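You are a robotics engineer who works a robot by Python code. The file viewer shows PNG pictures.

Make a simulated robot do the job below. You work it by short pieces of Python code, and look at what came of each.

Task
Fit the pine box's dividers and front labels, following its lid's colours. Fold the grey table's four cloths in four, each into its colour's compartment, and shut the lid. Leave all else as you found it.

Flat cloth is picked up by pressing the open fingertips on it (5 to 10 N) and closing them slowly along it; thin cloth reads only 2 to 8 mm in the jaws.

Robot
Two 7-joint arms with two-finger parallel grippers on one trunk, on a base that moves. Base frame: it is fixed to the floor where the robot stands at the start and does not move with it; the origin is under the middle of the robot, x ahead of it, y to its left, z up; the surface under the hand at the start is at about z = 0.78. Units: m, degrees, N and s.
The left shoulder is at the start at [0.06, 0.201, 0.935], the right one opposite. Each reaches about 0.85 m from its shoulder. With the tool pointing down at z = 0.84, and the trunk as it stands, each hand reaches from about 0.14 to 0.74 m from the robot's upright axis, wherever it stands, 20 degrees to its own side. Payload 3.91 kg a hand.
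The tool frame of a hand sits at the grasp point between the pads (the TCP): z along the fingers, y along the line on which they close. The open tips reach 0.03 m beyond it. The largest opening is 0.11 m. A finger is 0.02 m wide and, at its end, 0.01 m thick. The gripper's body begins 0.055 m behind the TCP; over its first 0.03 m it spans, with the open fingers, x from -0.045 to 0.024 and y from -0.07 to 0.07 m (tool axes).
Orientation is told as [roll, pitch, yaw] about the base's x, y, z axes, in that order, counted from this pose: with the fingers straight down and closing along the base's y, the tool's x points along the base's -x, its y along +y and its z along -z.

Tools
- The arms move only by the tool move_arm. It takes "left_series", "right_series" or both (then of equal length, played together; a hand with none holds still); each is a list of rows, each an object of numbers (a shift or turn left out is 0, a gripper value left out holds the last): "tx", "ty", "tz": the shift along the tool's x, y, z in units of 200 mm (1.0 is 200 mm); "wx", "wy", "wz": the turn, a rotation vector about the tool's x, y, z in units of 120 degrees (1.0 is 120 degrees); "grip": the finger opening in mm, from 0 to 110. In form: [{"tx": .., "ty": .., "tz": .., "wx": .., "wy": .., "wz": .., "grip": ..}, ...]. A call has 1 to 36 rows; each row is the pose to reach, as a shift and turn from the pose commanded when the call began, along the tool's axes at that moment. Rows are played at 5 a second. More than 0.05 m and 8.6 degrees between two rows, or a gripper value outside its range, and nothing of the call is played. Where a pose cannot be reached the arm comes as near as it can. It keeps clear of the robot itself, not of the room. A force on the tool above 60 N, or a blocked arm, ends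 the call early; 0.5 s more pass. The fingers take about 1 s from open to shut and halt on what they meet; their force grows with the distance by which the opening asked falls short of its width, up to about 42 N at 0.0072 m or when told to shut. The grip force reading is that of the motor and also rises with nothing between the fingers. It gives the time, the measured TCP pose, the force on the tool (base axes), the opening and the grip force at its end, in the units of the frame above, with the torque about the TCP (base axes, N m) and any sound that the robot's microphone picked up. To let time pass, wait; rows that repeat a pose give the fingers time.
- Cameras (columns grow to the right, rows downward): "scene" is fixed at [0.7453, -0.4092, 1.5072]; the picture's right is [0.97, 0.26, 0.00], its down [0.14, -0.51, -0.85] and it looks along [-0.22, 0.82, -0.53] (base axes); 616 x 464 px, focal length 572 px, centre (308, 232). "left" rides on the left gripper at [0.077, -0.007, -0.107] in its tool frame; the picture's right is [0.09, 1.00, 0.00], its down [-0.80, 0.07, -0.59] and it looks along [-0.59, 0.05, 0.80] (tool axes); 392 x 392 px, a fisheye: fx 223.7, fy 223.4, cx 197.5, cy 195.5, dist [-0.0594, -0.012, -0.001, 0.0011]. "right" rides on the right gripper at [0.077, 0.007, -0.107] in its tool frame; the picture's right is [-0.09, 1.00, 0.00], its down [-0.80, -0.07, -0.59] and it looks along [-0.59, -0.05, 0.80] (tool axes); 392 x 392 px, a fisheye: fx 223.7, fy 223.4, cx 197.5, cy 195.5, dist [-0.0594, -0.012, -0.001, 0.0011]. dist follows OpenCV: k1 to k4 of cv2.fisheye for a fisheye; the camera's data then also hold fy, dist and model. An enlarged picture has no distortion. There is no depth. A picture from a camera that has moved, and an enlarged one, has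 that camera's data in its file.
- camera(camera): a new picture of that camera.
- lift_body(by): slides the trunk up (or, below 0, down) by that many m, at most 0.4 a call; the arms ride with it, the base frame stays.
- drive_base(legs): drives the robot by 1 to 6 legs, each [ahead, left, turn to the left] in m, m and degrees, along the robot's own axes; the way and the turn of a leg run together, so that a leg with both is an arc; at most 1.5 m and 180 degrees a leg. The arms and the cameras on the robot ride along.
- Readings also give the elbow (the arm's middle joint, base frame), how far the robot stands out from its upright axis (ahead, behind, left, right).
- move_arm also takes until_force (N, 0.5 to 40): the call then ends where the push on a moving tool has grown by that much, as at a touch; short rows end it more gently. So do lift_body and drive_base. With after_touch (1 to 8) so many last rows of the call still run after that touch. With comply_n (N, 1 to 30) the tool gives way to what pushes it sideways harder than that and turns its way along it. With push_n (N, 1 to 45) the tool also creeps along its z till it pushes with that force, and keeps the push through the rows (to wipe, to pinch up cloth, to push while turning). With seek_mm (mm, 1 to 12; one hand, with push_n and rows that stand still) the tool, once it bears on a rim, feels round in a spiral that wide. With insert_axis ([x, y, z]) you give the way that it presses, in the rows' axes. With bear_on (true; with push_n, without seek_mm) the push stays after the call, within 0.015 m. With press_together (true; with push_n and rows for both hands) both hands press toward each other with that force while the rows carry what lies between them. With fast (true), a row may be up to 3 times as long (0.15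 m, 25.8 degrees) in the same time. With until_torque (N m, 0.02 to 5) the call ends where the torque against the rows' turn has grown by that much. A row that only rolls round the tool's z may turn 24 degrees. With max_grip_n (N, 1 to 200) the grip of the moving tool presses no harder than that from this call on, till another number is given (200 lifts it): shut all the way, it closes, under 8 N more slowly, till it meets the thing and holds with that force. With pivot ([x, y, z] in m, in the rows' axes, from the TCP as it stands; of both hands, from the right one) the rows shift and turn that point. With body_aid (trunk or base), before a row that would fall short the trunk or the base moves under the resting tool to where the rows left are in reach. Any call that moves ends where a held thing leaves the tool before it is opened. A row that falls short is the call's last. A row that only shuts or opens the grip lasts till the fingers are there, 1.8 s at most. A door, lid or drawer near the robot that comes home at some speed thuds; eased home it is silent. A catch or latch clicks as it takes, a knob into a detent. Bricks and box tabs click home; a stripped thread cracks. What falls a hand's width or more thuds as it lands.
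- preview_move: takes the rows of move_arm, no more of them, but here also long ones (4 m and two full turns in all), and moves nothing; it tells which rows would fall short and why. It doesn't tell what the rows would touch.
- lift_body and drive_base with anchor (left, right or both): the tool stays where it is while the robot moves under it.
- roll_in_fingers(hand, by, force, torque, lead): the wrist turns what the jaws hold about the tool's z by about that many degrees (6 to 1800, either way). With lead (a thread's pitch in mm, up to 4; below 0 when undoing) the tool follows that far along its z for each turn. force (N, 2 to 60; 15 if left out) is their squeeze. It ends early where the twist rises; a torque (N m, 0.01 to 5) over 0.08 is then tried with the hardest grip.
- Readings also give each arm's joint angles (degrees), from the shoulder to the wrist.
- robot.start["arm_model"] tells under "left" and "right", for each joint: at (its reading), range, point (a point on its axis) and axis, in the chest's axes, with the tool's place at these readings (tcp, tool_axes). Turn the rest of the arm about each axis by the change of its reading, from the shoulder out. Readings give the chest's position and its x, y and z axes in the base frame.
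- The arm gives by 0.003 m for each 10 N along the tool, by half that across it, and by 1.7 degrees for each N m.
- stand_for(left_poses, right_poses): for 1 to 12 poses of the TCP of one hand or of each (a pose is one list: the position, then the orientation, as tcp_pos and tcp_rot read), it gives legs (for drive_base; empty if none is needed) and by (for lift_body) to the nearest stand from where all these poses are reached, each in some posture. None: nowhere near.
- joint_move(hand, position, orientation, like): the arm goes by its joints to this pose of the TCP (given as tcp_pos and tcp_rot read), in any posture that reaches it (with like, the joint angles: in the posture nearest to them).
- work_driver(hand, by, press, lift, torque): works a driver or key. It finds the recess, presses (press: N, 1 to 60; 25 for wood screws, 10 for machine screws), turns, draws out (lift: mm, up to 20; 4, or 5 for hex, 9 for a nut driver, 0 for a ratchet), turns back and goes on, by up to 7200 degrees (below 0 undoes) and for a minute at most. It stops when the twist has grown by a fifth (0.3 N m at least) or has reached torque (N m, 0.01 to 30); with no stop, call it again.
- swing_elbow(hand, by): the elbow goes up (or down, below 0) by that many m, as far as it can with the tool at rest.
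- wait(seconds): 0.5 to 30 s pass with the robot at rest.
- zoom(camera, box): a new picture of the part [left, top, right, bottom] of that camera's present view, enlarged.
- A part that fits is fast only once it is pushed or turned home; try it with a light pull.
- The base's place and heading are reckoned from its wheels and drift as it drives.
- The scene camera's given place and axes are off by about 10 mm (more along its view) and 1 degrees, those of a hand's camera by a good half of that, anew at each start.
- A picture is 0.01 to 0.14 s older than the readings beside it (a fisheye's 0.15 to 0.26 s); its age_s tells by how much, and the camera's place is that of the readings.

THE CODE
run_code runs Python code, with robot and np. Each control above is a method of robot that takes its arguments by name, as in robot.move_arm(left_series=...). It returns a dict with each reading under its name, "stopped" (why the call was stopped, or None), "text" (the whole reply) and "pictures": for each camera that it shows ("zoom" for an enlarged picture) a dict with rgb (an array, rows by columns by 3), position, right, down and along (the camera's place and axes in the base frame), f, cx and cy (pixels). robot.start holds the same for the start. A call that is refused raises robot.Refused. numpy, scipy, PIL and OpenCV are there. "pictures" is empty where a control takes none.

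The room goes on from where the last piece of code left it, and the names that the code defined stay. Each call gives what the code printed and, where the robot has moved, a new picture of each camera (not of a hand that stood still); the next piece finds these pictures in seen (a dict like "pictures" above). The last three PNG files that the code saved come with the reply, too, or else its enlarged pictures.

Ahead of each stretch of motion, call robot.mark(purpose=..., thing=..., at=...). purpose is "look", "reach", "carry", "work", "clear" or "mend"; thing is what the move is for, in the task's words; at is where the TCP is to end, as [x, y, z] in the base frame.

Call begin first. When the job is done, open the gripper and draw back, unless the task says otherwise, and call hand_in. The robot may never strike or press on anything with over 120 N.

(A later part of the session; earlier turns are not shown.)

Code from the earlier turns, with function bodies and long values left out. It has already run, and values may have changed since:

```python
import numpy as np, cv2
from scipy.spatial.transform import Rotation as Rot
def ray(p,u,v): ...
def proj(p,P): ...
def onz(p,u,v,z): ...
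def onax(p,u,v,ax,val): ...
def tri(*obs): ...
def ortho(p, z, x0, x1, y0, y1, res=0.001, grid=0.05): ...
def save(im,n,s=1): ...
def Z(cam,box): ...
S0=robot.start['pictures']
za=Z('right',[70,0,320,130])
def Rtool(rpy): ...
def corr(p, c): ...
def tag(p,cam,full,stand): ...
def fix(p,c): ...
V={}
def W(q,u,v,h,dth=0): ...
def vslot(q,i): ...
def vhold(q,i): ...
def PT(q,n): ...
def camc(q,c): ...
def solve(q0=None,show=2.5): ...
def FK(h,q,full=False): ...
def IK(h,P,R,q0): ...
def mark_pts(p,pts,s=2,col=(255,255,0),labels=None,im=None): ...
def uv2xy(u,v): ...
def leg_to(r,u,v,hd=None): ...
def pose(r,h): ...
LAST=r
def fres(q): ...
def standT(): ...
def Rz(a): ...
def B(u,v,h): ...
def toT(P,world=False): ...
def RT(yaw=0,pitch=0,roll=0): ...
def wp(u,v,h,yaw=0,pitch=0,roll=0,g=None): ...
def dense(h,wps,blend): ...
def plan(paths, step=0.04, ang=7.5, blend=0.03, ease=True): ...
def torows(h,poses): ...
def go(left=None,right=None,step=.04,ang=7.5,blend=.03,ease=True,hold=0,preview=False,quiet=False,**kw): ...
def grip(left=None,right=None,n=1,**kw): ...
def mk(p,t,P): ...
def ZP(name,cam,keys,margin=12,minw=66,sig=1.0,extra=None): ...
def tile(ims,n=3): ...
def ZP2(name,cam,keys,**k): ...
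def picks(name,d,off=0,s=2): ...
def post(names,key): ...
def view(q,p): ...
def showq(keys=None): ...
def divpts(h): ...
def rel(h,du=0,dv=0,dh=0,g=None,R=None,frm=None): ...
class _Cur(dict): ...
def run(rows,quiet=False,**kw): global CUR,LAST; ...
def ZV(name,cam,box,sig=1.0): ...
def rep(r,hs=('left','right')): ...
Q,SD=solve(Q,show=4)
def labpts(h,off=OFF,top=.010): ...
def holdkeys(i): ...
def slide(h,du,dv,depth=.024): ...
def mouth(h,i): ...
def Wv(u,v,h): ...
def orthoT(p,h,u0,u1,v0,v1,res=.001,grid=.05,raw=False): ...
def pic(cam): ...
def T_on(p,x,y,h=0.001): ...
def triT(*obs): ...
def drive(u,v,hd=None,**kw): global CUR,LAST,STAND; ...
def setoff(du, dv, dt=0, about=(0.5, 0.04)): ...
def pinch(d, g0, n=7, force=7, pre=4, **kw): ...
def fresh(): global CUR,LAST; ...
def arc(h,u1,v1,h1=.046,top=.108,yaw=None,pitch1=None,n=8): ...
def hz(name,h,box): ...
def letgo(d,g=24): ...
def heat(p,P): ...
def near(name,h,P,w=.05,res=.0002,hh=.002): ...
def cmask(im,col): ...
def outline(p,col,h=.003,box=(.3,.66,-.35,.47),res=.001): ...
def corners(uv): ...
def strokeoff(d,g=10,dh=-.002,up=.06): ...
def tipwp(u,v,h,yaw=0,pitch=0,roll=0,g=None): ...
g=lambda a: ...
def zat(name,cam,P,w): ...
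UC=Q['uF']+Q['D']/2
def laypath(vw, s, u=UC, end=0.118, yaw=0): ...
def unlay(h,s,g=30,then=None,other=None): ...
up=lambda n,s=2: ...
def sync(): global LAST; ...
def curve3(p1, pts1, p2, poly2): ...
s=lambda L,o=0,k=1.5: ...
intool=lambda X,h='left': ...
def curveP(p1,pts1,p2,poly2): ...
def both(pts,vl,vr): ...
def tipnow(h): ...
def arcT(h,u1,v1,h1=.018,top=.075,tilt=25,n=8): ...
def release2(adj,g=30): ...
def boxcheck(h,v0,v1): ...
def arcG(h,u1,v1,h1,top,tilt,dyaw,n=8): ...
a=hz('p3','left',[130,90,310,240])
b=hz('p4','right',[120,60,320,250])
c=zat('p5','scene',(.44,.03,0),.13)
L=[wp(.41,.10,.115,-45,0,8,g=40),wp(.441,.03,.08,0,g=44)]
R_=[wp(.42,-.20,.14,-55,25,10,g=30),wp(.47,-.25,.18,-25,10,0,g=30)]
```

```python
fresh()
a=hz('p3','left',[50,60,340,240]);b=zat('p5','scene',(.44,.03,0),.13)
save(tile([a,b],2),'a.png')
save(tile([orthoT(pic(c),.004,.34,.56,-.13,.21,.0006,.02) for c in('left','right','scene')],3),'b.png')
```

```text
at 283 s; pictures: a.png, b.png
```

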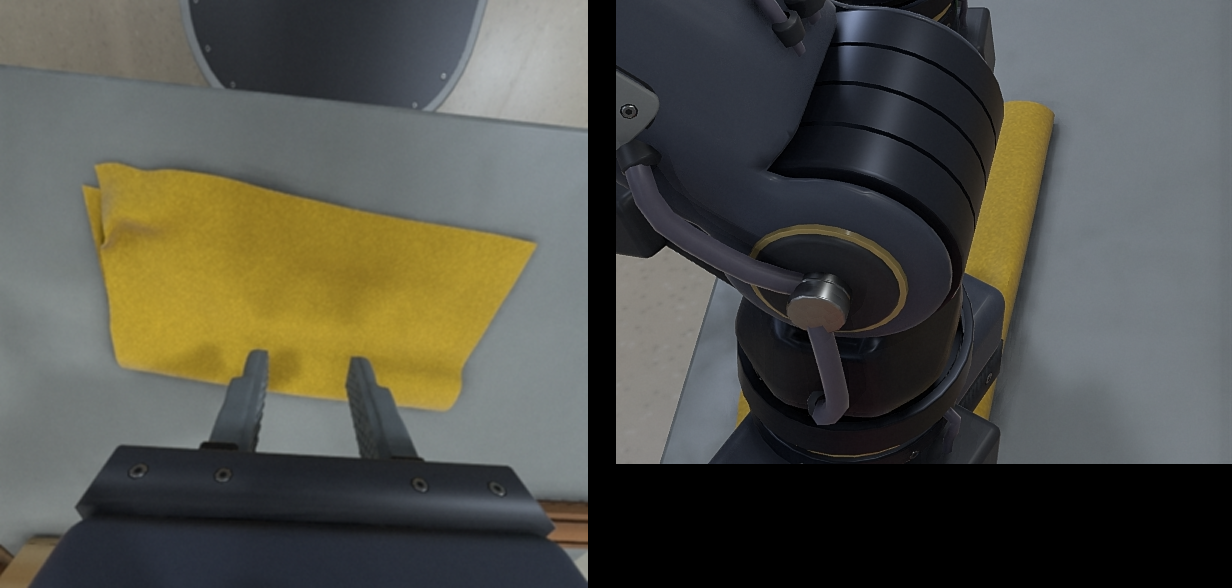

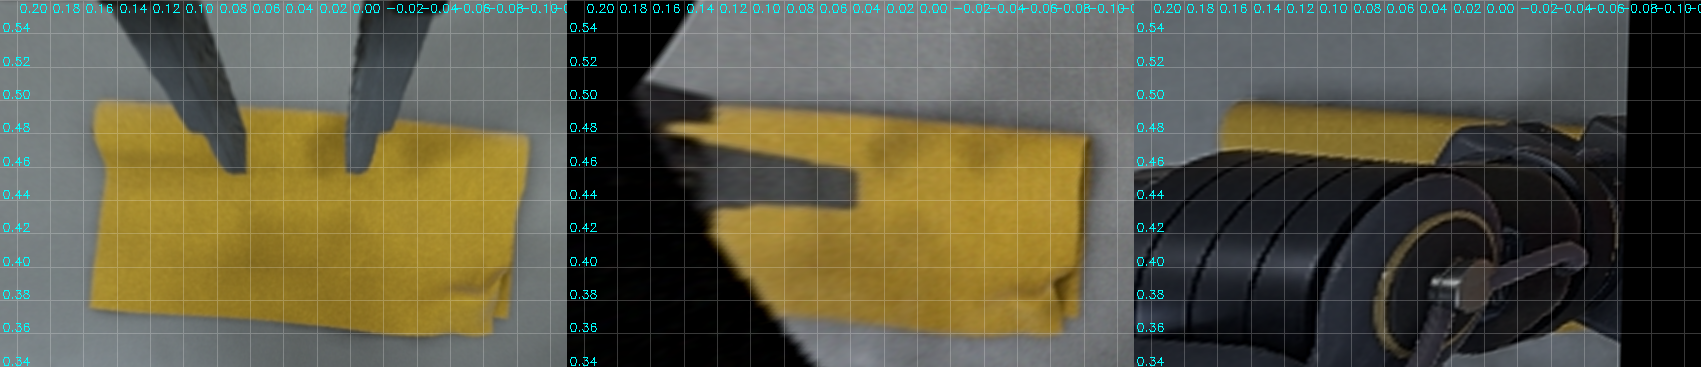

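```python
r=go(left=[wp(.4295,.025,.0385,-4.5,g=44)],step=.025)
mk('work','yellow cloth',B(.4295,.025,.035));r=pinch({'left':(0,0)},44,n=9,force=8,pre=3)
```

```text
left t=283.9 uvh [0.4294 0.0242 0.0383] rpy [ 0.2  0.  -4.2] F [-0.3  0.2 -0.3] gap 0.0437 gf 0.1 q [-42, 66, -16, 102, -4, 25, 33]
left t=289.2 uvh [0.4298 0.0241 0.0338] rpy [-0.1 -0.2 -4.3] F [0.7 0.9 7. ] gap 0.0021 gf 25.4 q [-41, 66, -16, 102, -4, 24, 33]
at 289 s; pictures: scene, left
```

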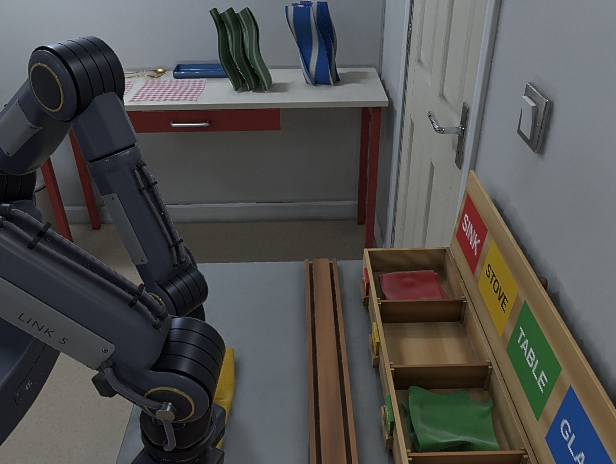

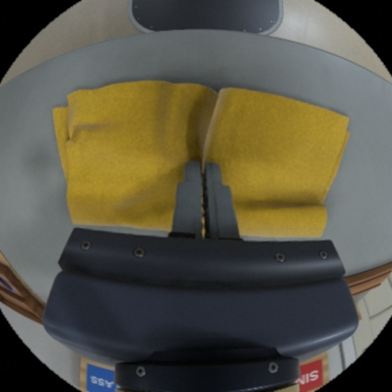

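```python
fresh()
ZV('p4','right',[250,5,385,125])
save(tile([orthoT(p,.003,.34,.56,-.13,.21,.0006,.02) for p in(pic('left'),V['p4'])],2),'b.png')
```

```text
at 289 s; pictures: b.png
```

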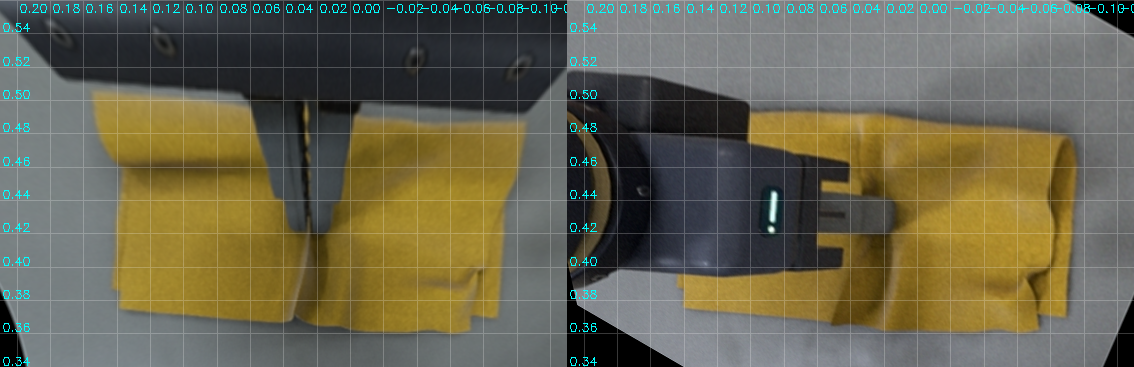

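```python
a=hz('p3','left',[170,75,250,185]);b=hz('p4','right',[320,10,390,90])
save(tile([a,b],2),'a.png')
```

```text
at 289 s; pictures: a.png
```

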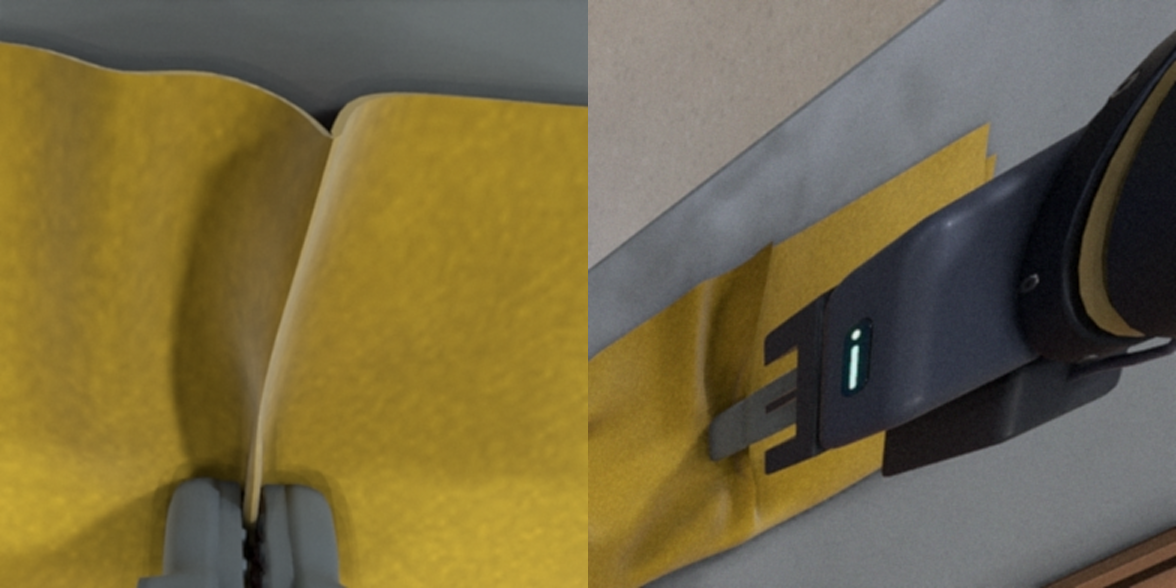

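```python
mk('mend','yellow cloth',B(.4295,.025,.035))
rows=torows('left',[rel('left',g=g) for g in(10,18,26,34,34)]+[rel('left',dh=.007,g=38),rel('left',dh=.008,g=58),rel('left',dh=.006,g=58)])
r=run({'left':rows})
```

```text
left t=296.6 uvh [0.429  0.0251 0.0375] rpy [-0.1 -0.1 -4.4] F [-0.4  0.2 -0.4] gap 0.0577 gf 0.1 q [-42, 66, -16, 102, -4, 24, 33]
at 297 s; pictures: scene, left
```

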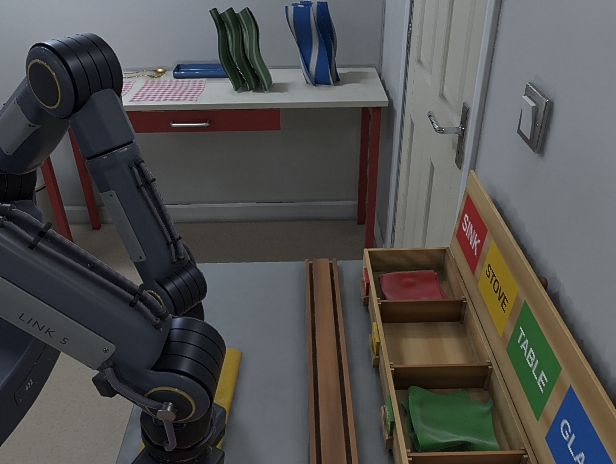

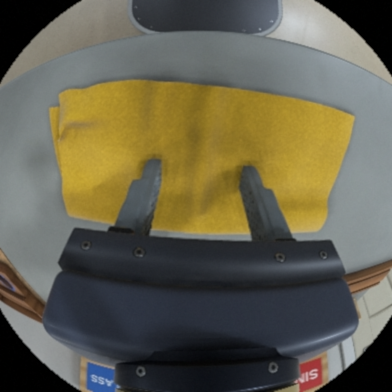

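```python
fresh()
ZV('p4','right',[250,5,385,125])
save(tile([orthoT(p,.003,.34,.56,-.13,.21,.0006,.02) for p in(pic('left'),V['p4'])],2),'b.png')
```

```text
at 297 s; pictures: b.png
```

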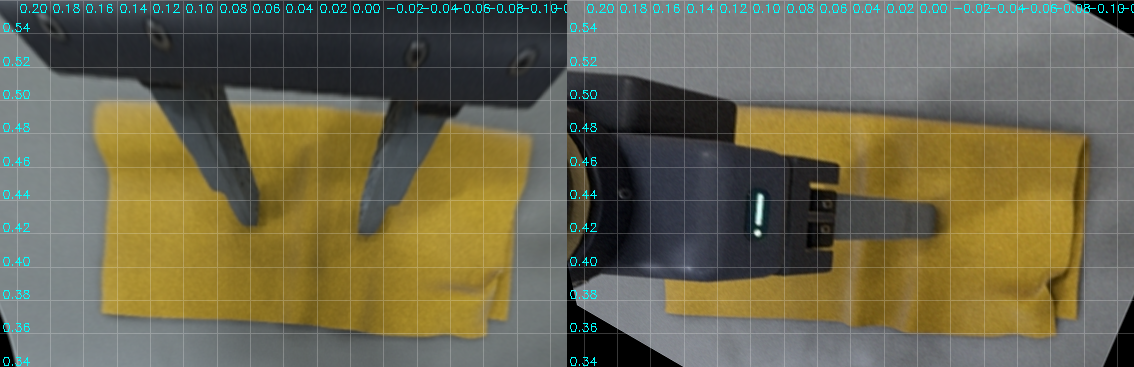

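```python
mk('work','yellow cloth',B(.4295,.025,.035));r=pinch({'left':(0,0)},58,n=12,force=11,pre=5)
```

```text
left t=301.1 uvh [0.4301 0.0236 0.0338] rpy [-0.3 -0.3 -4.5] F [-2.  -0.7 12.4] gap 0.0032 gf 25.8 q [-41, 66, -16, 102, -4, 24, 33]
at 301 s; pictures: scene, left
```

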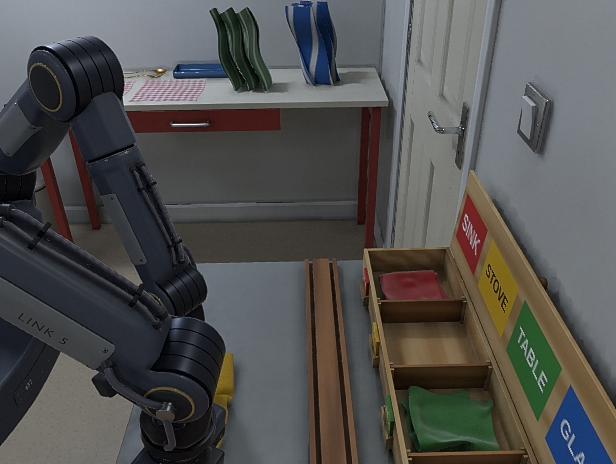

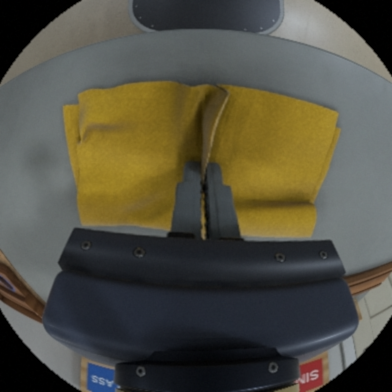

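```python
fresh()
ZV('p4','right',[250,5,385,125])
save(tile([orthoT(p,.003,.34,.56,-.13,.21,.0006,.02) for p in(pic('left'),V['p4'])],2),'b.png')
```

```text
at 301 s; pictures: b.png
```

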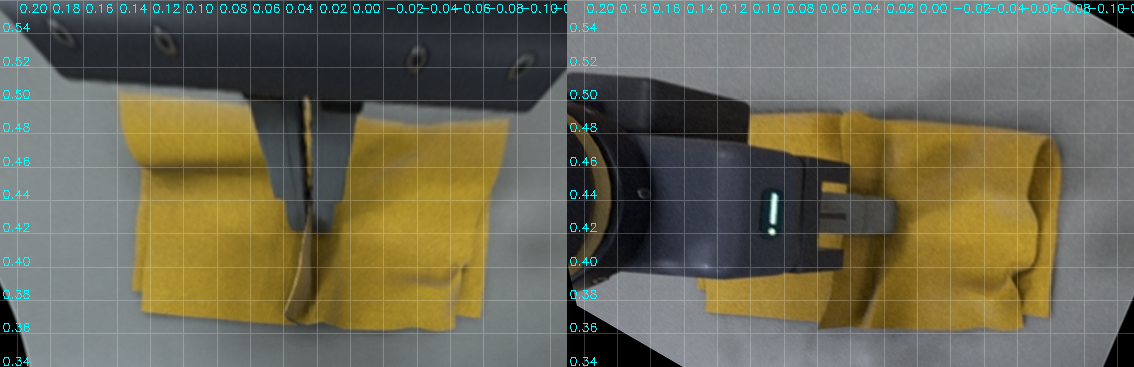

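```python
L=[wp(.43,.024,.16,-4.5),wp(.48,.02,.215,-2),wp(.55,.0,.225,0)]
mk('carry','yellow cloth',B(UC,.165,.055));r=go(L,step=.025,blend=.03)
r=drive(.175,.045)
```

```text
left t=304.1 uvh [0.5502 0.0007 0.2206] rpy [ 0.1  0.3 -0. ] F [-0.6  0.4 -0.3] gap 0.0032 gf 25.7 q [-40, 56, -18, 72, -3, 64, 30]
left t=305.8 uvh [0.6956 0.0023 0.2203] rpy [0.1 0.3 0.2] F [-0.2  0.4 -0.2] gap 0.0032 gf 25.7 q [-40, 56, -18, 72, -3, 64, 30]
right t=305.8 uvh [ 0.6178 -0.2481  0.1792] rpy [ -0.4  10.3 -24.6] F [ 0.5 -0.6  0. ] gap 0.0297 gf 0.1 q [0, 32, -15, 98, -12, 57, 20]
base [0.178 0.048] 16.4
at 306 s; pictures: scene, right, left
```

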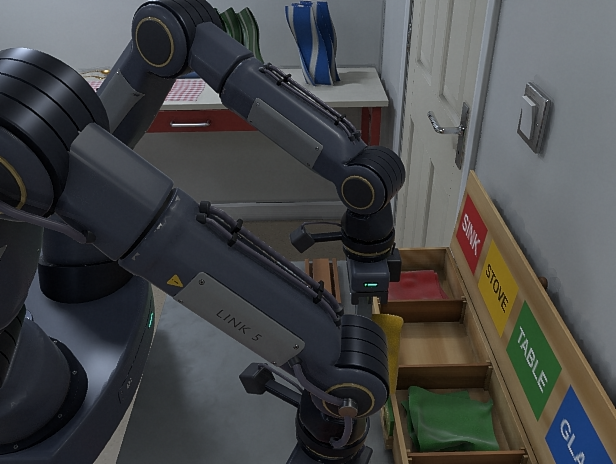

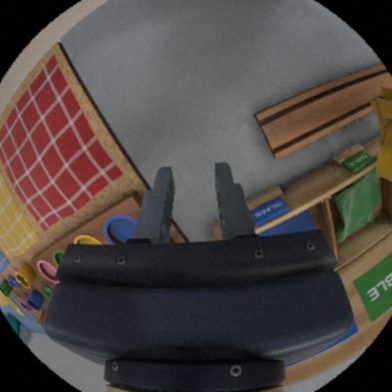

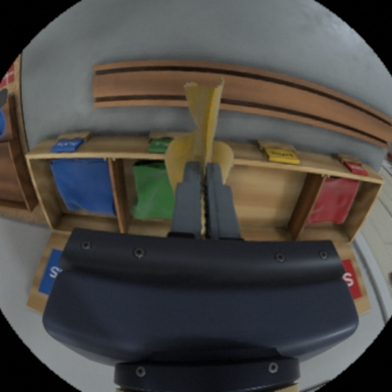

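```python
fresh();sync()
save(tile([boxcheck('left',-.15,.3),zat('p5','scene',(.69,0,.14),.11)],2),'a.png')
```

```text
left sync [-0.3 -0.1  0.4]
right sync [-0.5 -0.1  0.4]
at 306 s; pictures: a.png
```

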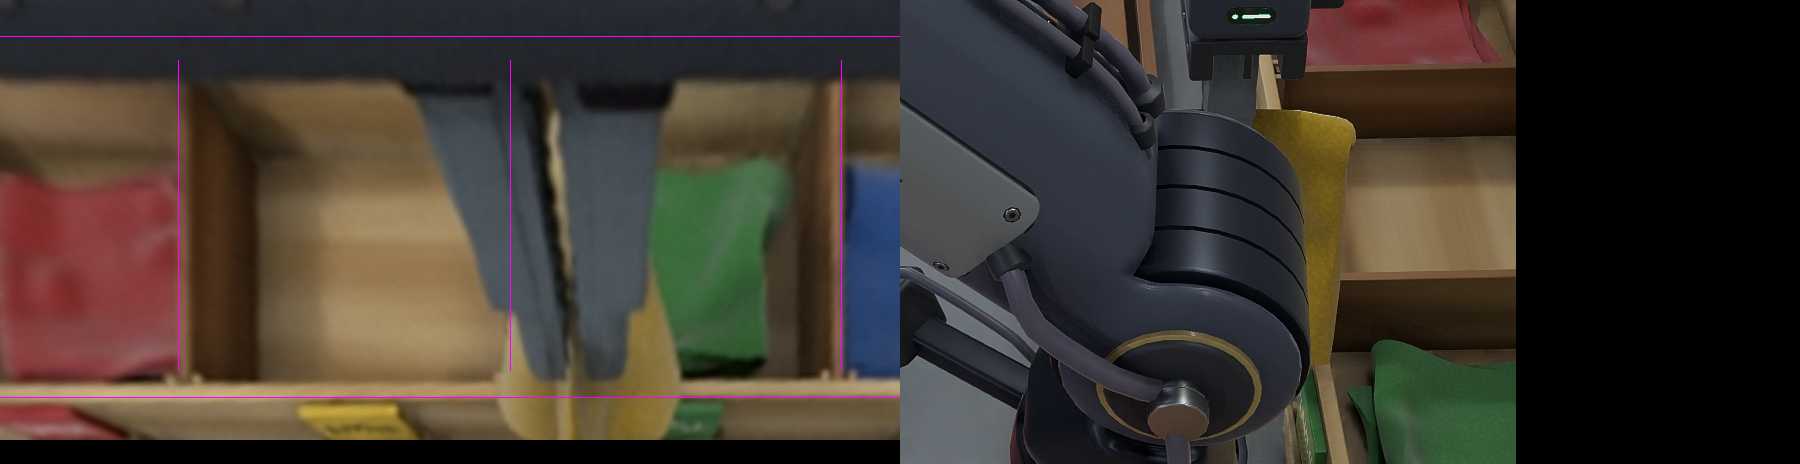

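```python
L=laypath(vslot(Q,2)+.0025,1,u=UC+.005,end=.114)
go(L,preview=True,step=.025,blend=.012)
r=go(L,step=.025,blend=.012)
```

```text
17 rows: every row is in reach
left t=310.3 uvh [0.8365 0.1768 0.0549] rpy [-28.1  -0.2  -0.1] F [ 0.1  0.5 -0.2] gap 0.0032 gf 25.5 q [4, 76, -1, 44, 10, 61, -11]
at 310 s; pictures: scene, left
```

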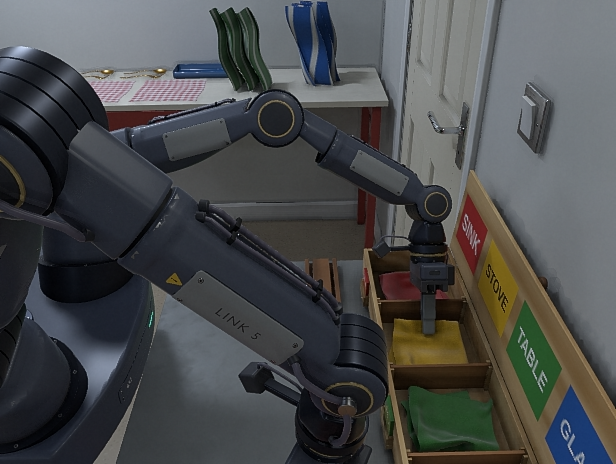

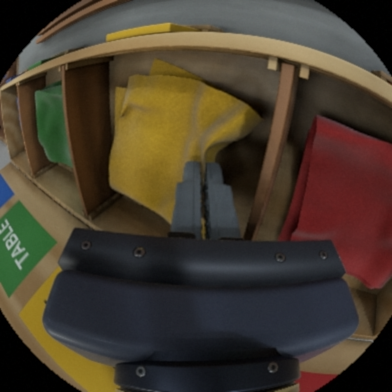

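```python
fresh()
save(tile([hz('p3','left',[90,60,290,250]),zat('p5','scene',(UC,.13,.02),.11)],2),'a.png')
a=ZV('ld1','scene',[440,160,540,235])['rgb'];b=ZV('ld2','scene',[495,245,598,322])['rgb']
save(tile([a,b],2),'b.png')
```

```text
at 310 s; pictures: a.png, b.png
```

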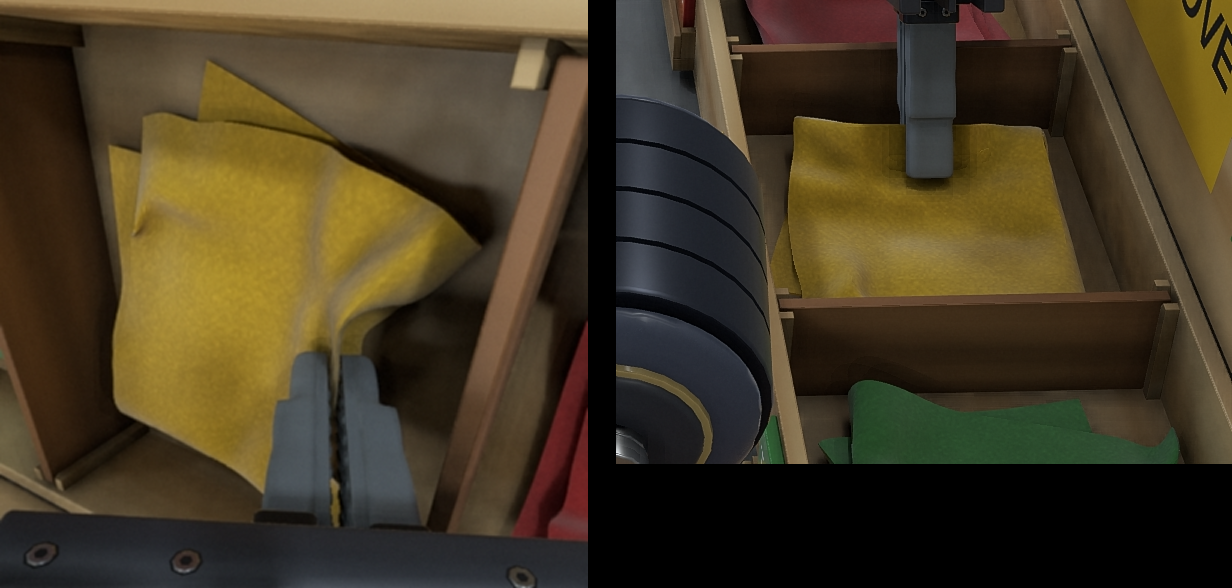

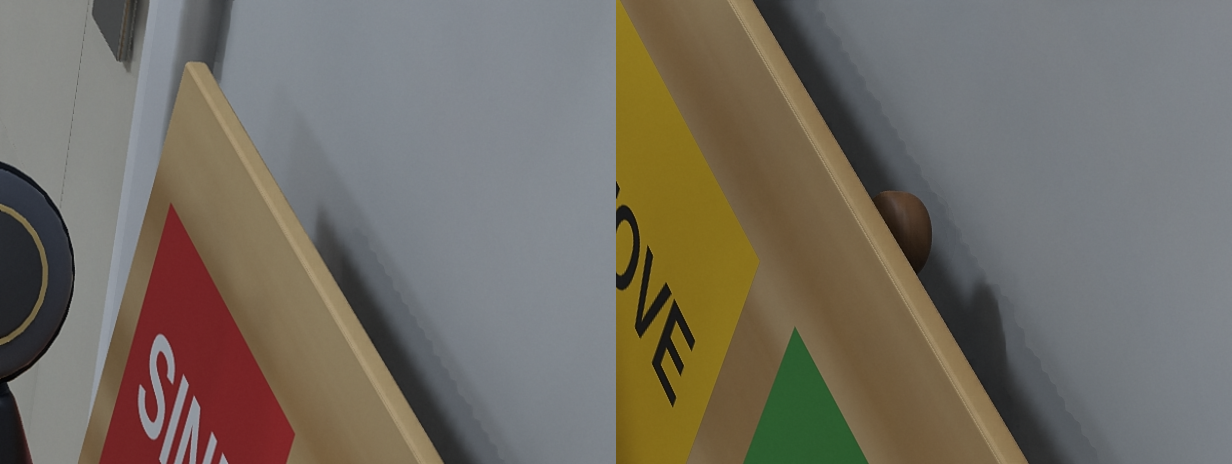

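```python
mk('clear','yellow cloth',B(.78,.19,.18))
L=unlay('left',1)+[wp(.78,.19,.185,0,0,-8,g=30)]
r=go(L,step=.03,blend=.01)
```

```text
left t=313.3 uvh [0.7798 0.1903 0.1849] rpy [-8.  -0.2  0.2] F [-0.3  0.4 -0.4] gap 0.0304 gf 0.0 q [-12, 54, -13, 67, -2, 61, 5]
at 313 s; pictures: scene, left
```

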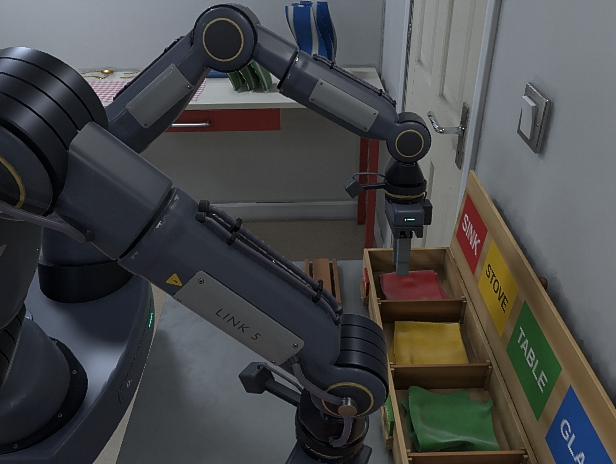

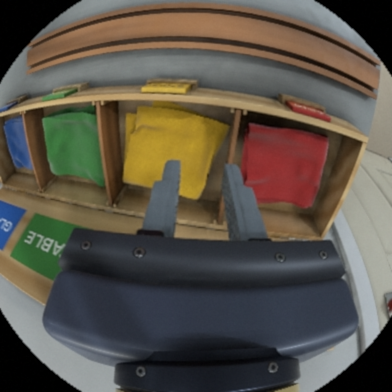

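```python
fresh()
a=hz('p3','left',[100,50,260,210]);b=zat('p5','scene',(UC,.13,.02),.1);c=zat('p6','scene',(UC,-.02,.02),.09)
save(tile([a,b,c],3),'a.png')
save(tile([orthoT(pic('left'),.02,.72,.94,-.15,.40,.0005,.02)],1),'b.png')
sv=view(Q,V['ld1'])
Wl=lambda p,x,y,v:(lambda d,o:o+d*((v-o[1])/d[1]))(ray(view(Q,p),x,y)@Rz(Q['th']),toT(view(Q,p)['position'],True))
print('lid top',Wl(V['ld1'],187,63,Q['vL']),Wl(V['ld1'],205,62,Q['vL']))
print('lid bottom',Wl(V['zs4'],203,62,Q['vL']),Wl(V['zs6'],101,266,Q['vL']))
print('knob',Wl(V['ld2'],932-616,235,.0455),Wl(V['ld2'],900-616,191,.0455))
```

```text
lid top [0.94193124 0.38125984 0.24580556] [0.94759612 0.38125984 0.2460445 ]
lid bottom [0.92323506 0.38125984 0.06674937] [0.92286657 0.38125984 0.06900053]
knob [0.97187146 0.0455     0.2241532 ] [0.96111247 0.0455     0.23784416]
at 313 s; pictures: a.png, b.png
```

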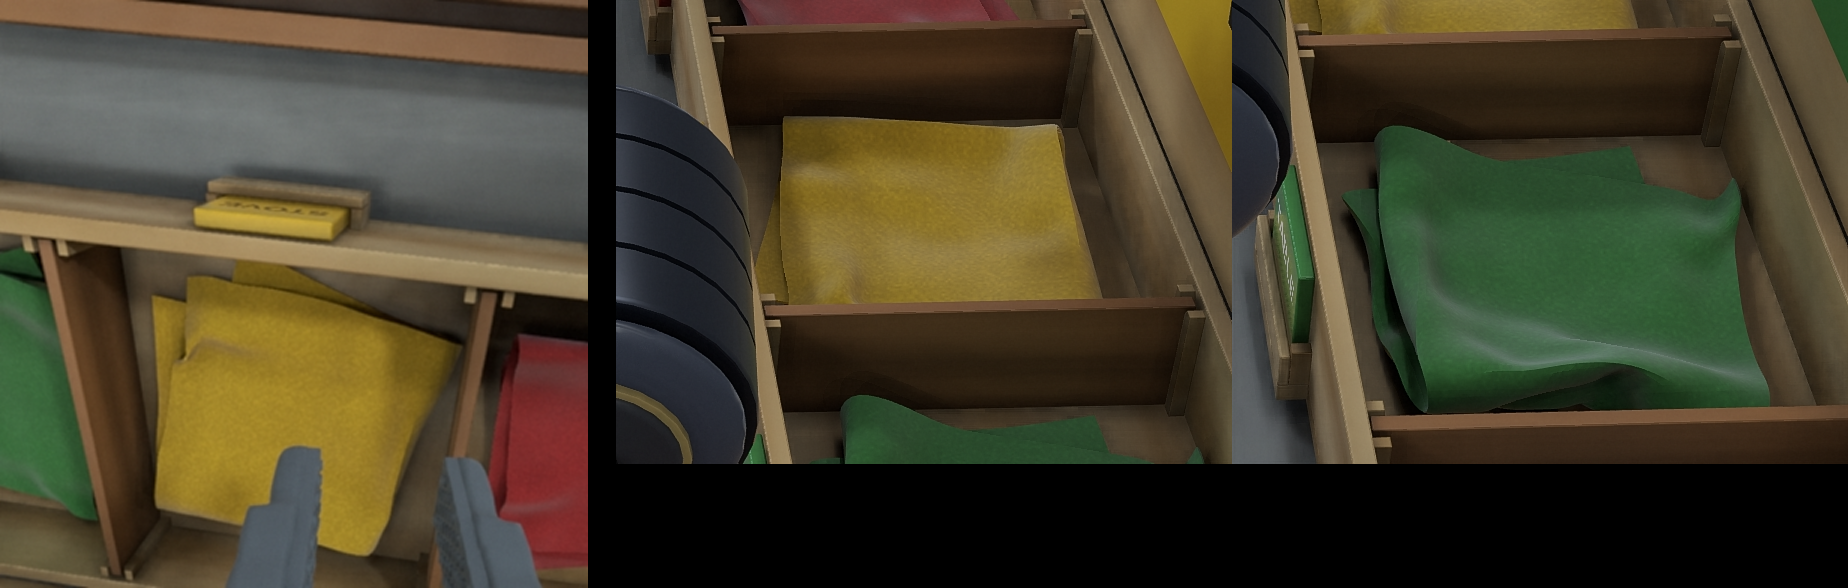

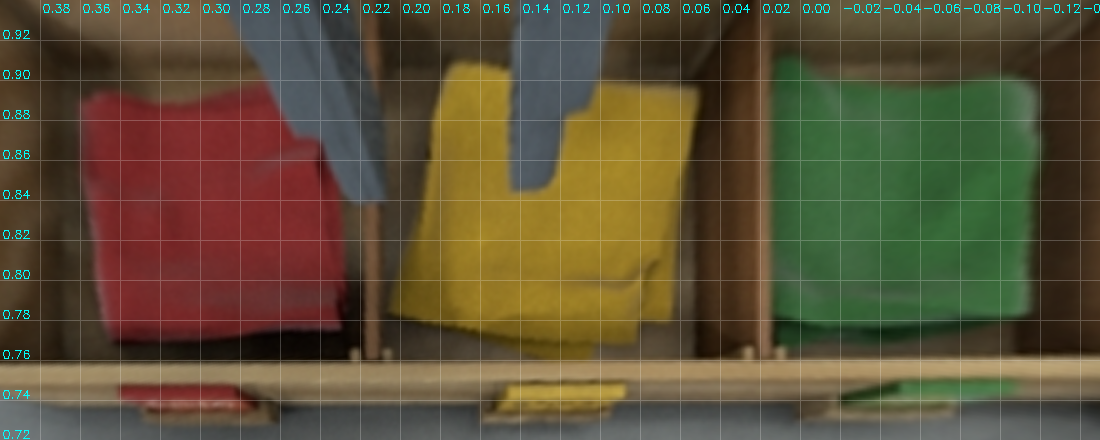

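```python
print('yellow fold near',triT((V['p3'],460/1.5,345/1.5),(V['p5'],167,117)))
print('yellow fold far',triT((V['p3'],372/1.5,554/1.5),(V['p5'],442,126)))
a=hz('g1','left',[30,90,120,200]);b=hz('g2','left',[225,105,345,225]);c=hz('g3','right',[320,150,392,250])
save(tile([a,b,c],3),'a.png')
```

```text
yellow fold near (array([0.7848, 0.2061, 0.0173]), [0.0001, 0.0001])
yellow fold far (array([0.897 , 0.178 , 0.0333]), [0.0006, 0.0006])
at 313 s; pictures: a.png
```

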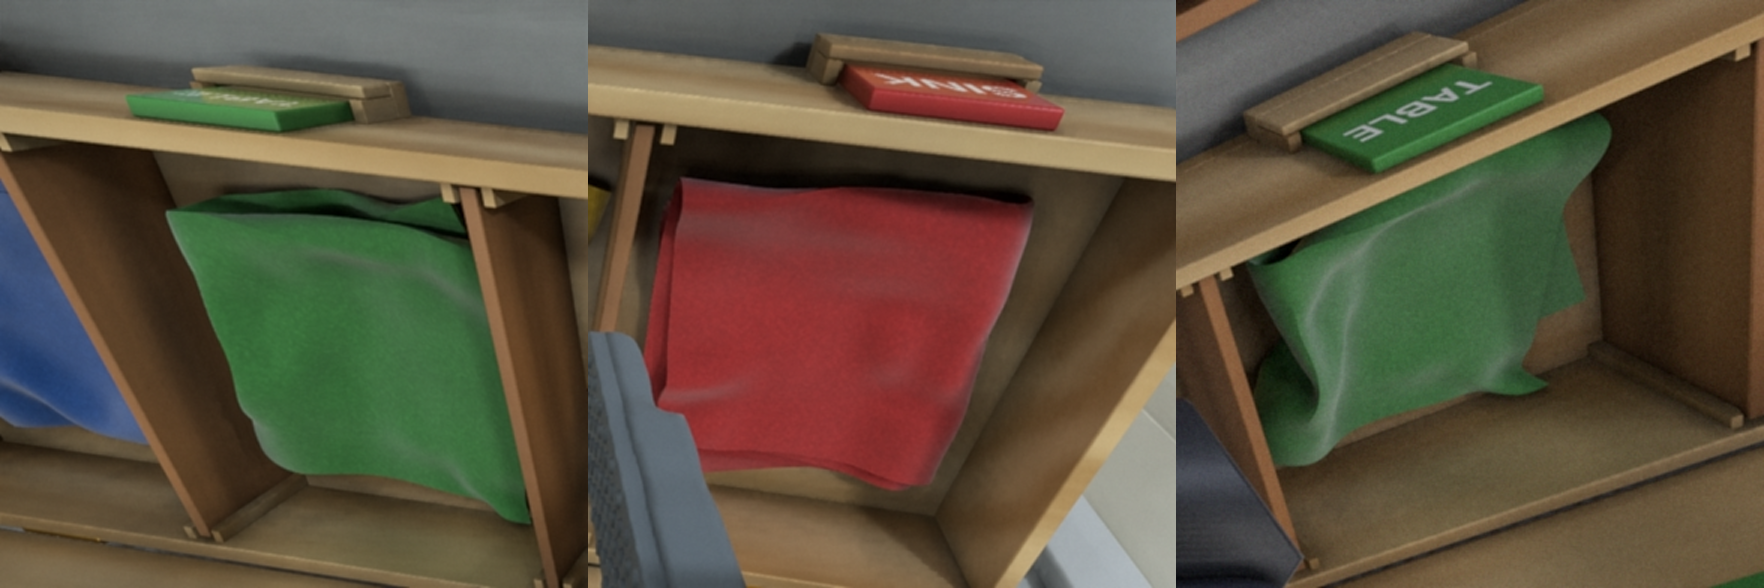

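```python
print('fold near',triT((V['g1'],167/1.5,212/1.5),(V['g3'],76/1.5,262/1.5)))
print('top far corner',triT((V['g1'],527/1.5,522/1.5),(V['g3'],371/1.5,385/1.5),(V['p6'],501,178)))
print('B corner',triT((V['g3'],428/1.5,118/1.5),(V['p6'],153,128)))
print('hump');curveP(V['p6'],[(330,364),(380,362),(420,372)],V['g3'],s([(90,290),(110,335),(130,380),(137,410),(132,430)]))
print('hump2');curveP(V['p6'],[(260,335),(330,338),(420,348)],V['g3'],s([(190,210),(160,270),(150,330),(158,400),(150,440)]))
curveP(V['g1'],s([(195,285),(215,330),(235,390),(255,435)]),V['g3'],s([(76,262),(90,290),(110,335),(130,380),(137,410),(132,430),(120,465)]))
```

```text
fold near (array([ 0.7769, -0.0927,  0.0371]), [0.0011, 0.0011])
top far corner (array([0.9108, 0.0127, 0.0212]), [0.0005, 0.0005, 0.0003])
B corner (array([0.7844, 0.0332, 0.029 ]), [0.0001, 0.0001])
hump
[ 0.8178 -0.0954  0.0579] [0.0, 0.0] [-0.0367 -0.2653  0.1657] [ 86. 251.]
[ 0.8308 -0.103   0.0683] [0.0, 0.0] [-0.0497 -0.2743  0.1565] [ 89. 284.]
[ 0.8509 -0.089   0.0444] [0.0, 0.0] [-0.0698 -0.2572  0.1783] [ 91. 273.]
hump2
[ 0.7973 -0.0839  0.0584] [0.0, 0.0] [-0.0163 -0.254   0.1635] [101. 215.]
[ 0.8187 -0.089   0.0626] [0.0, 0.0] [-0.0377 -0.2597  0.1602] [104. 252.]
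[ 0.8459 -0.0963  0.0649] [0.0008, 0.0008] [-0.0648 -0.2673  0.159 ] [100. 293.]
[ 0.8032 -0.0908  0.0413] [0.0, 0.0] [-0.0221 -0.2584  0.1815] [ 69. 213.]
[ 0.8204 -0.0894  0.0426] [0.0, 0.0] [-0.0393 -0.2573  0.18  ] [ 79. 236.]
[ 0.845  -0.0894  0.0454] [0.0, 0.0] [-0.0639 -0.2577  0.1774] [ 90. 268.]
[ 0.8686 -0.0939  0.0417] [0.0, 0.0] [-0.0875 -0.2617  0.1817] [ 86. 294.]
at 313 s; pictures: none, as the robot has not moved
```

```python
print('table back edge',T_on(V['a3'],350,323,0),T_on(V['a3'],380,325,0))
sw=ZV('sw','scene',[490,75,600,158])['rgb']
V['za']=tag(za,'right',S0['right'],0);V['S0r']=tag(S0['right'],'right',S0['right'],0);V['S0l']=tag(S0['left'],'left',S0['left'],0)
c1=cv2.resize(S0['left']['rgb'][295:355,340:392],None,fx=8,fy=8,interpolation=cv2.INTER_CUBIC)
c2=cv2.resize(za['rgb'][265:325,295:365],None,fx=8,fy=8,interpolation=cv2.INTER_CUBIC)
save(tile([sw,c1,c2],3),'a.png')
a=hz('w1','left',[290,170,392,300]);save(a,'b.png')
```

```text
table back edge [0.97580847 0.4071956  0.        ] [0.97608662 0.43022486 0.        ]
at 313 s; pictures: a.png, b.png
```

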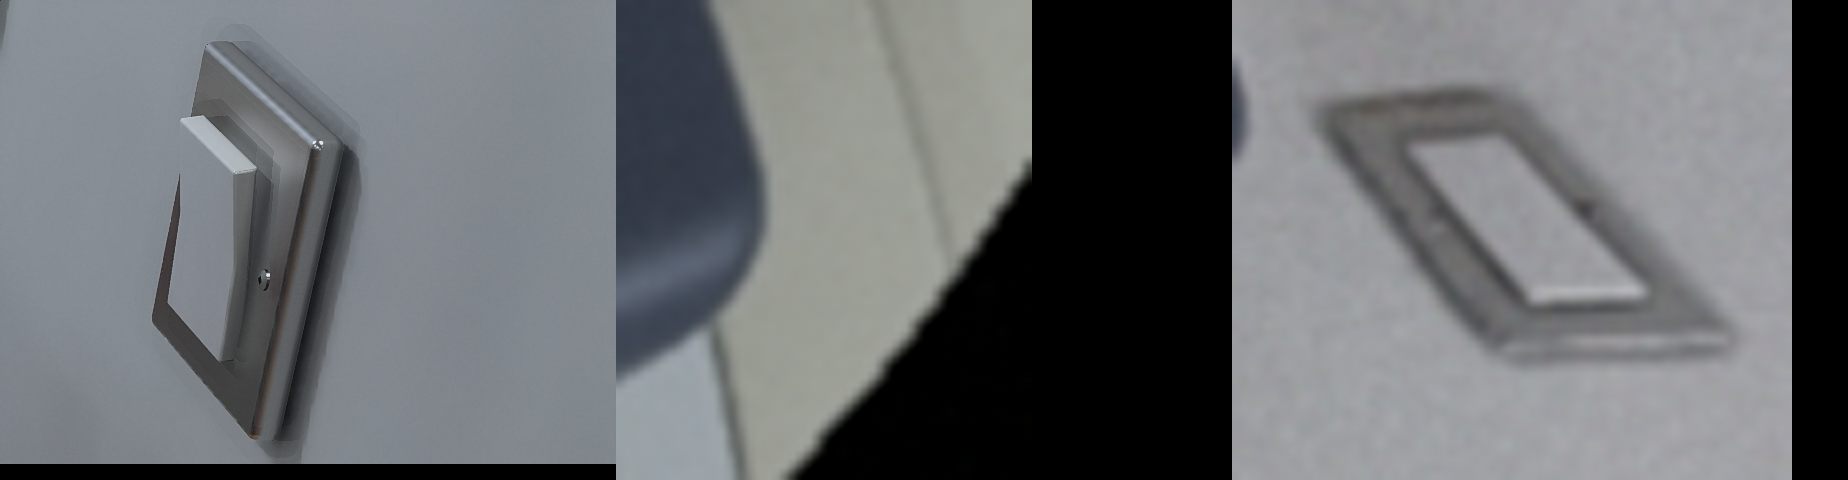

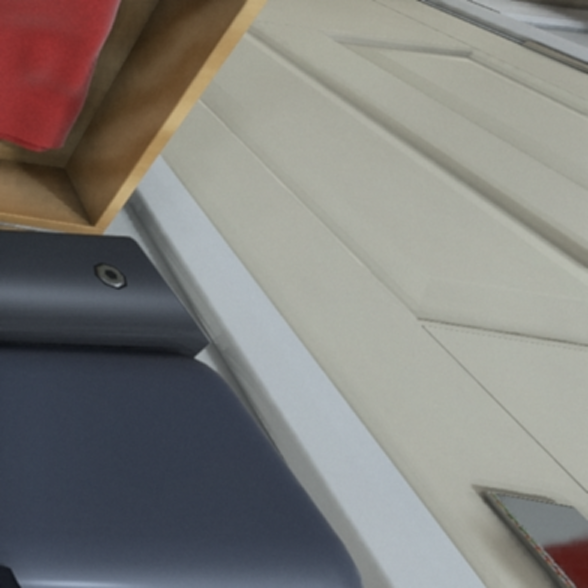

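```python
fresh()
import inspect
print(LAST['text'])
save(pic('scene')['rgb'],'a.png')
save(pic('left')['rgb'],'b.png')
save(pic('right')['rgb'],'c.png')
```

```text
time_s: 313.3
left_tcp_pos: [0.6949, 0.3999, 0.9629]
left_tcp_rot: [-8.0, -0.2, 16.2]
left_force: [-0.4, 0.3, -0.4]
left_wrist_torque: [-0.03, -0.07, 0.01]
left_finger_gap: 0.0304
left_gripper_force: 0.0
left_joint angles: [-12.4, 53.7, -13.0, 66.7, -1.8, 60.9, 5.0]
left_elbow: [0.409, 0.394, 1.312]
right_tcp_pos: [0.6597, -0.0658, 0.9577]
right_tcp_rot: [-0.4, 10.3, -8.6]
right_force: [0.8, 0.0, -0.6]
right_wrist_torque: [0.02, 0.12, 0.04]
right_finger_gap: 0.0297
right_gripper_force: 0.0
right_joint angles: [0.3, 32.0, -15.2, 98.4, -11.6, 56.7, 20.0]
right_elbow: [0.472, -0.125, 1.373]
left joints allow a turn about the tool's z of: [200.0, -190.0]
trunk travel left (down, up): [-0.548, 0.042]
robot x, y, heading: [0.1558, 0.0966, 16.4]
stands out: [0.65, 0.29, 0.29, 0.36]
chest position: [0.16, 0.0953, 1.1042]
chest axes: [[0.9589, 0.2837, -0.0025], [-0.2837, 0.9589, 0.0003], [0.0025, 0.0004, 1.0]]
at 313 s; pictures: a.png, b.png, c.png
```

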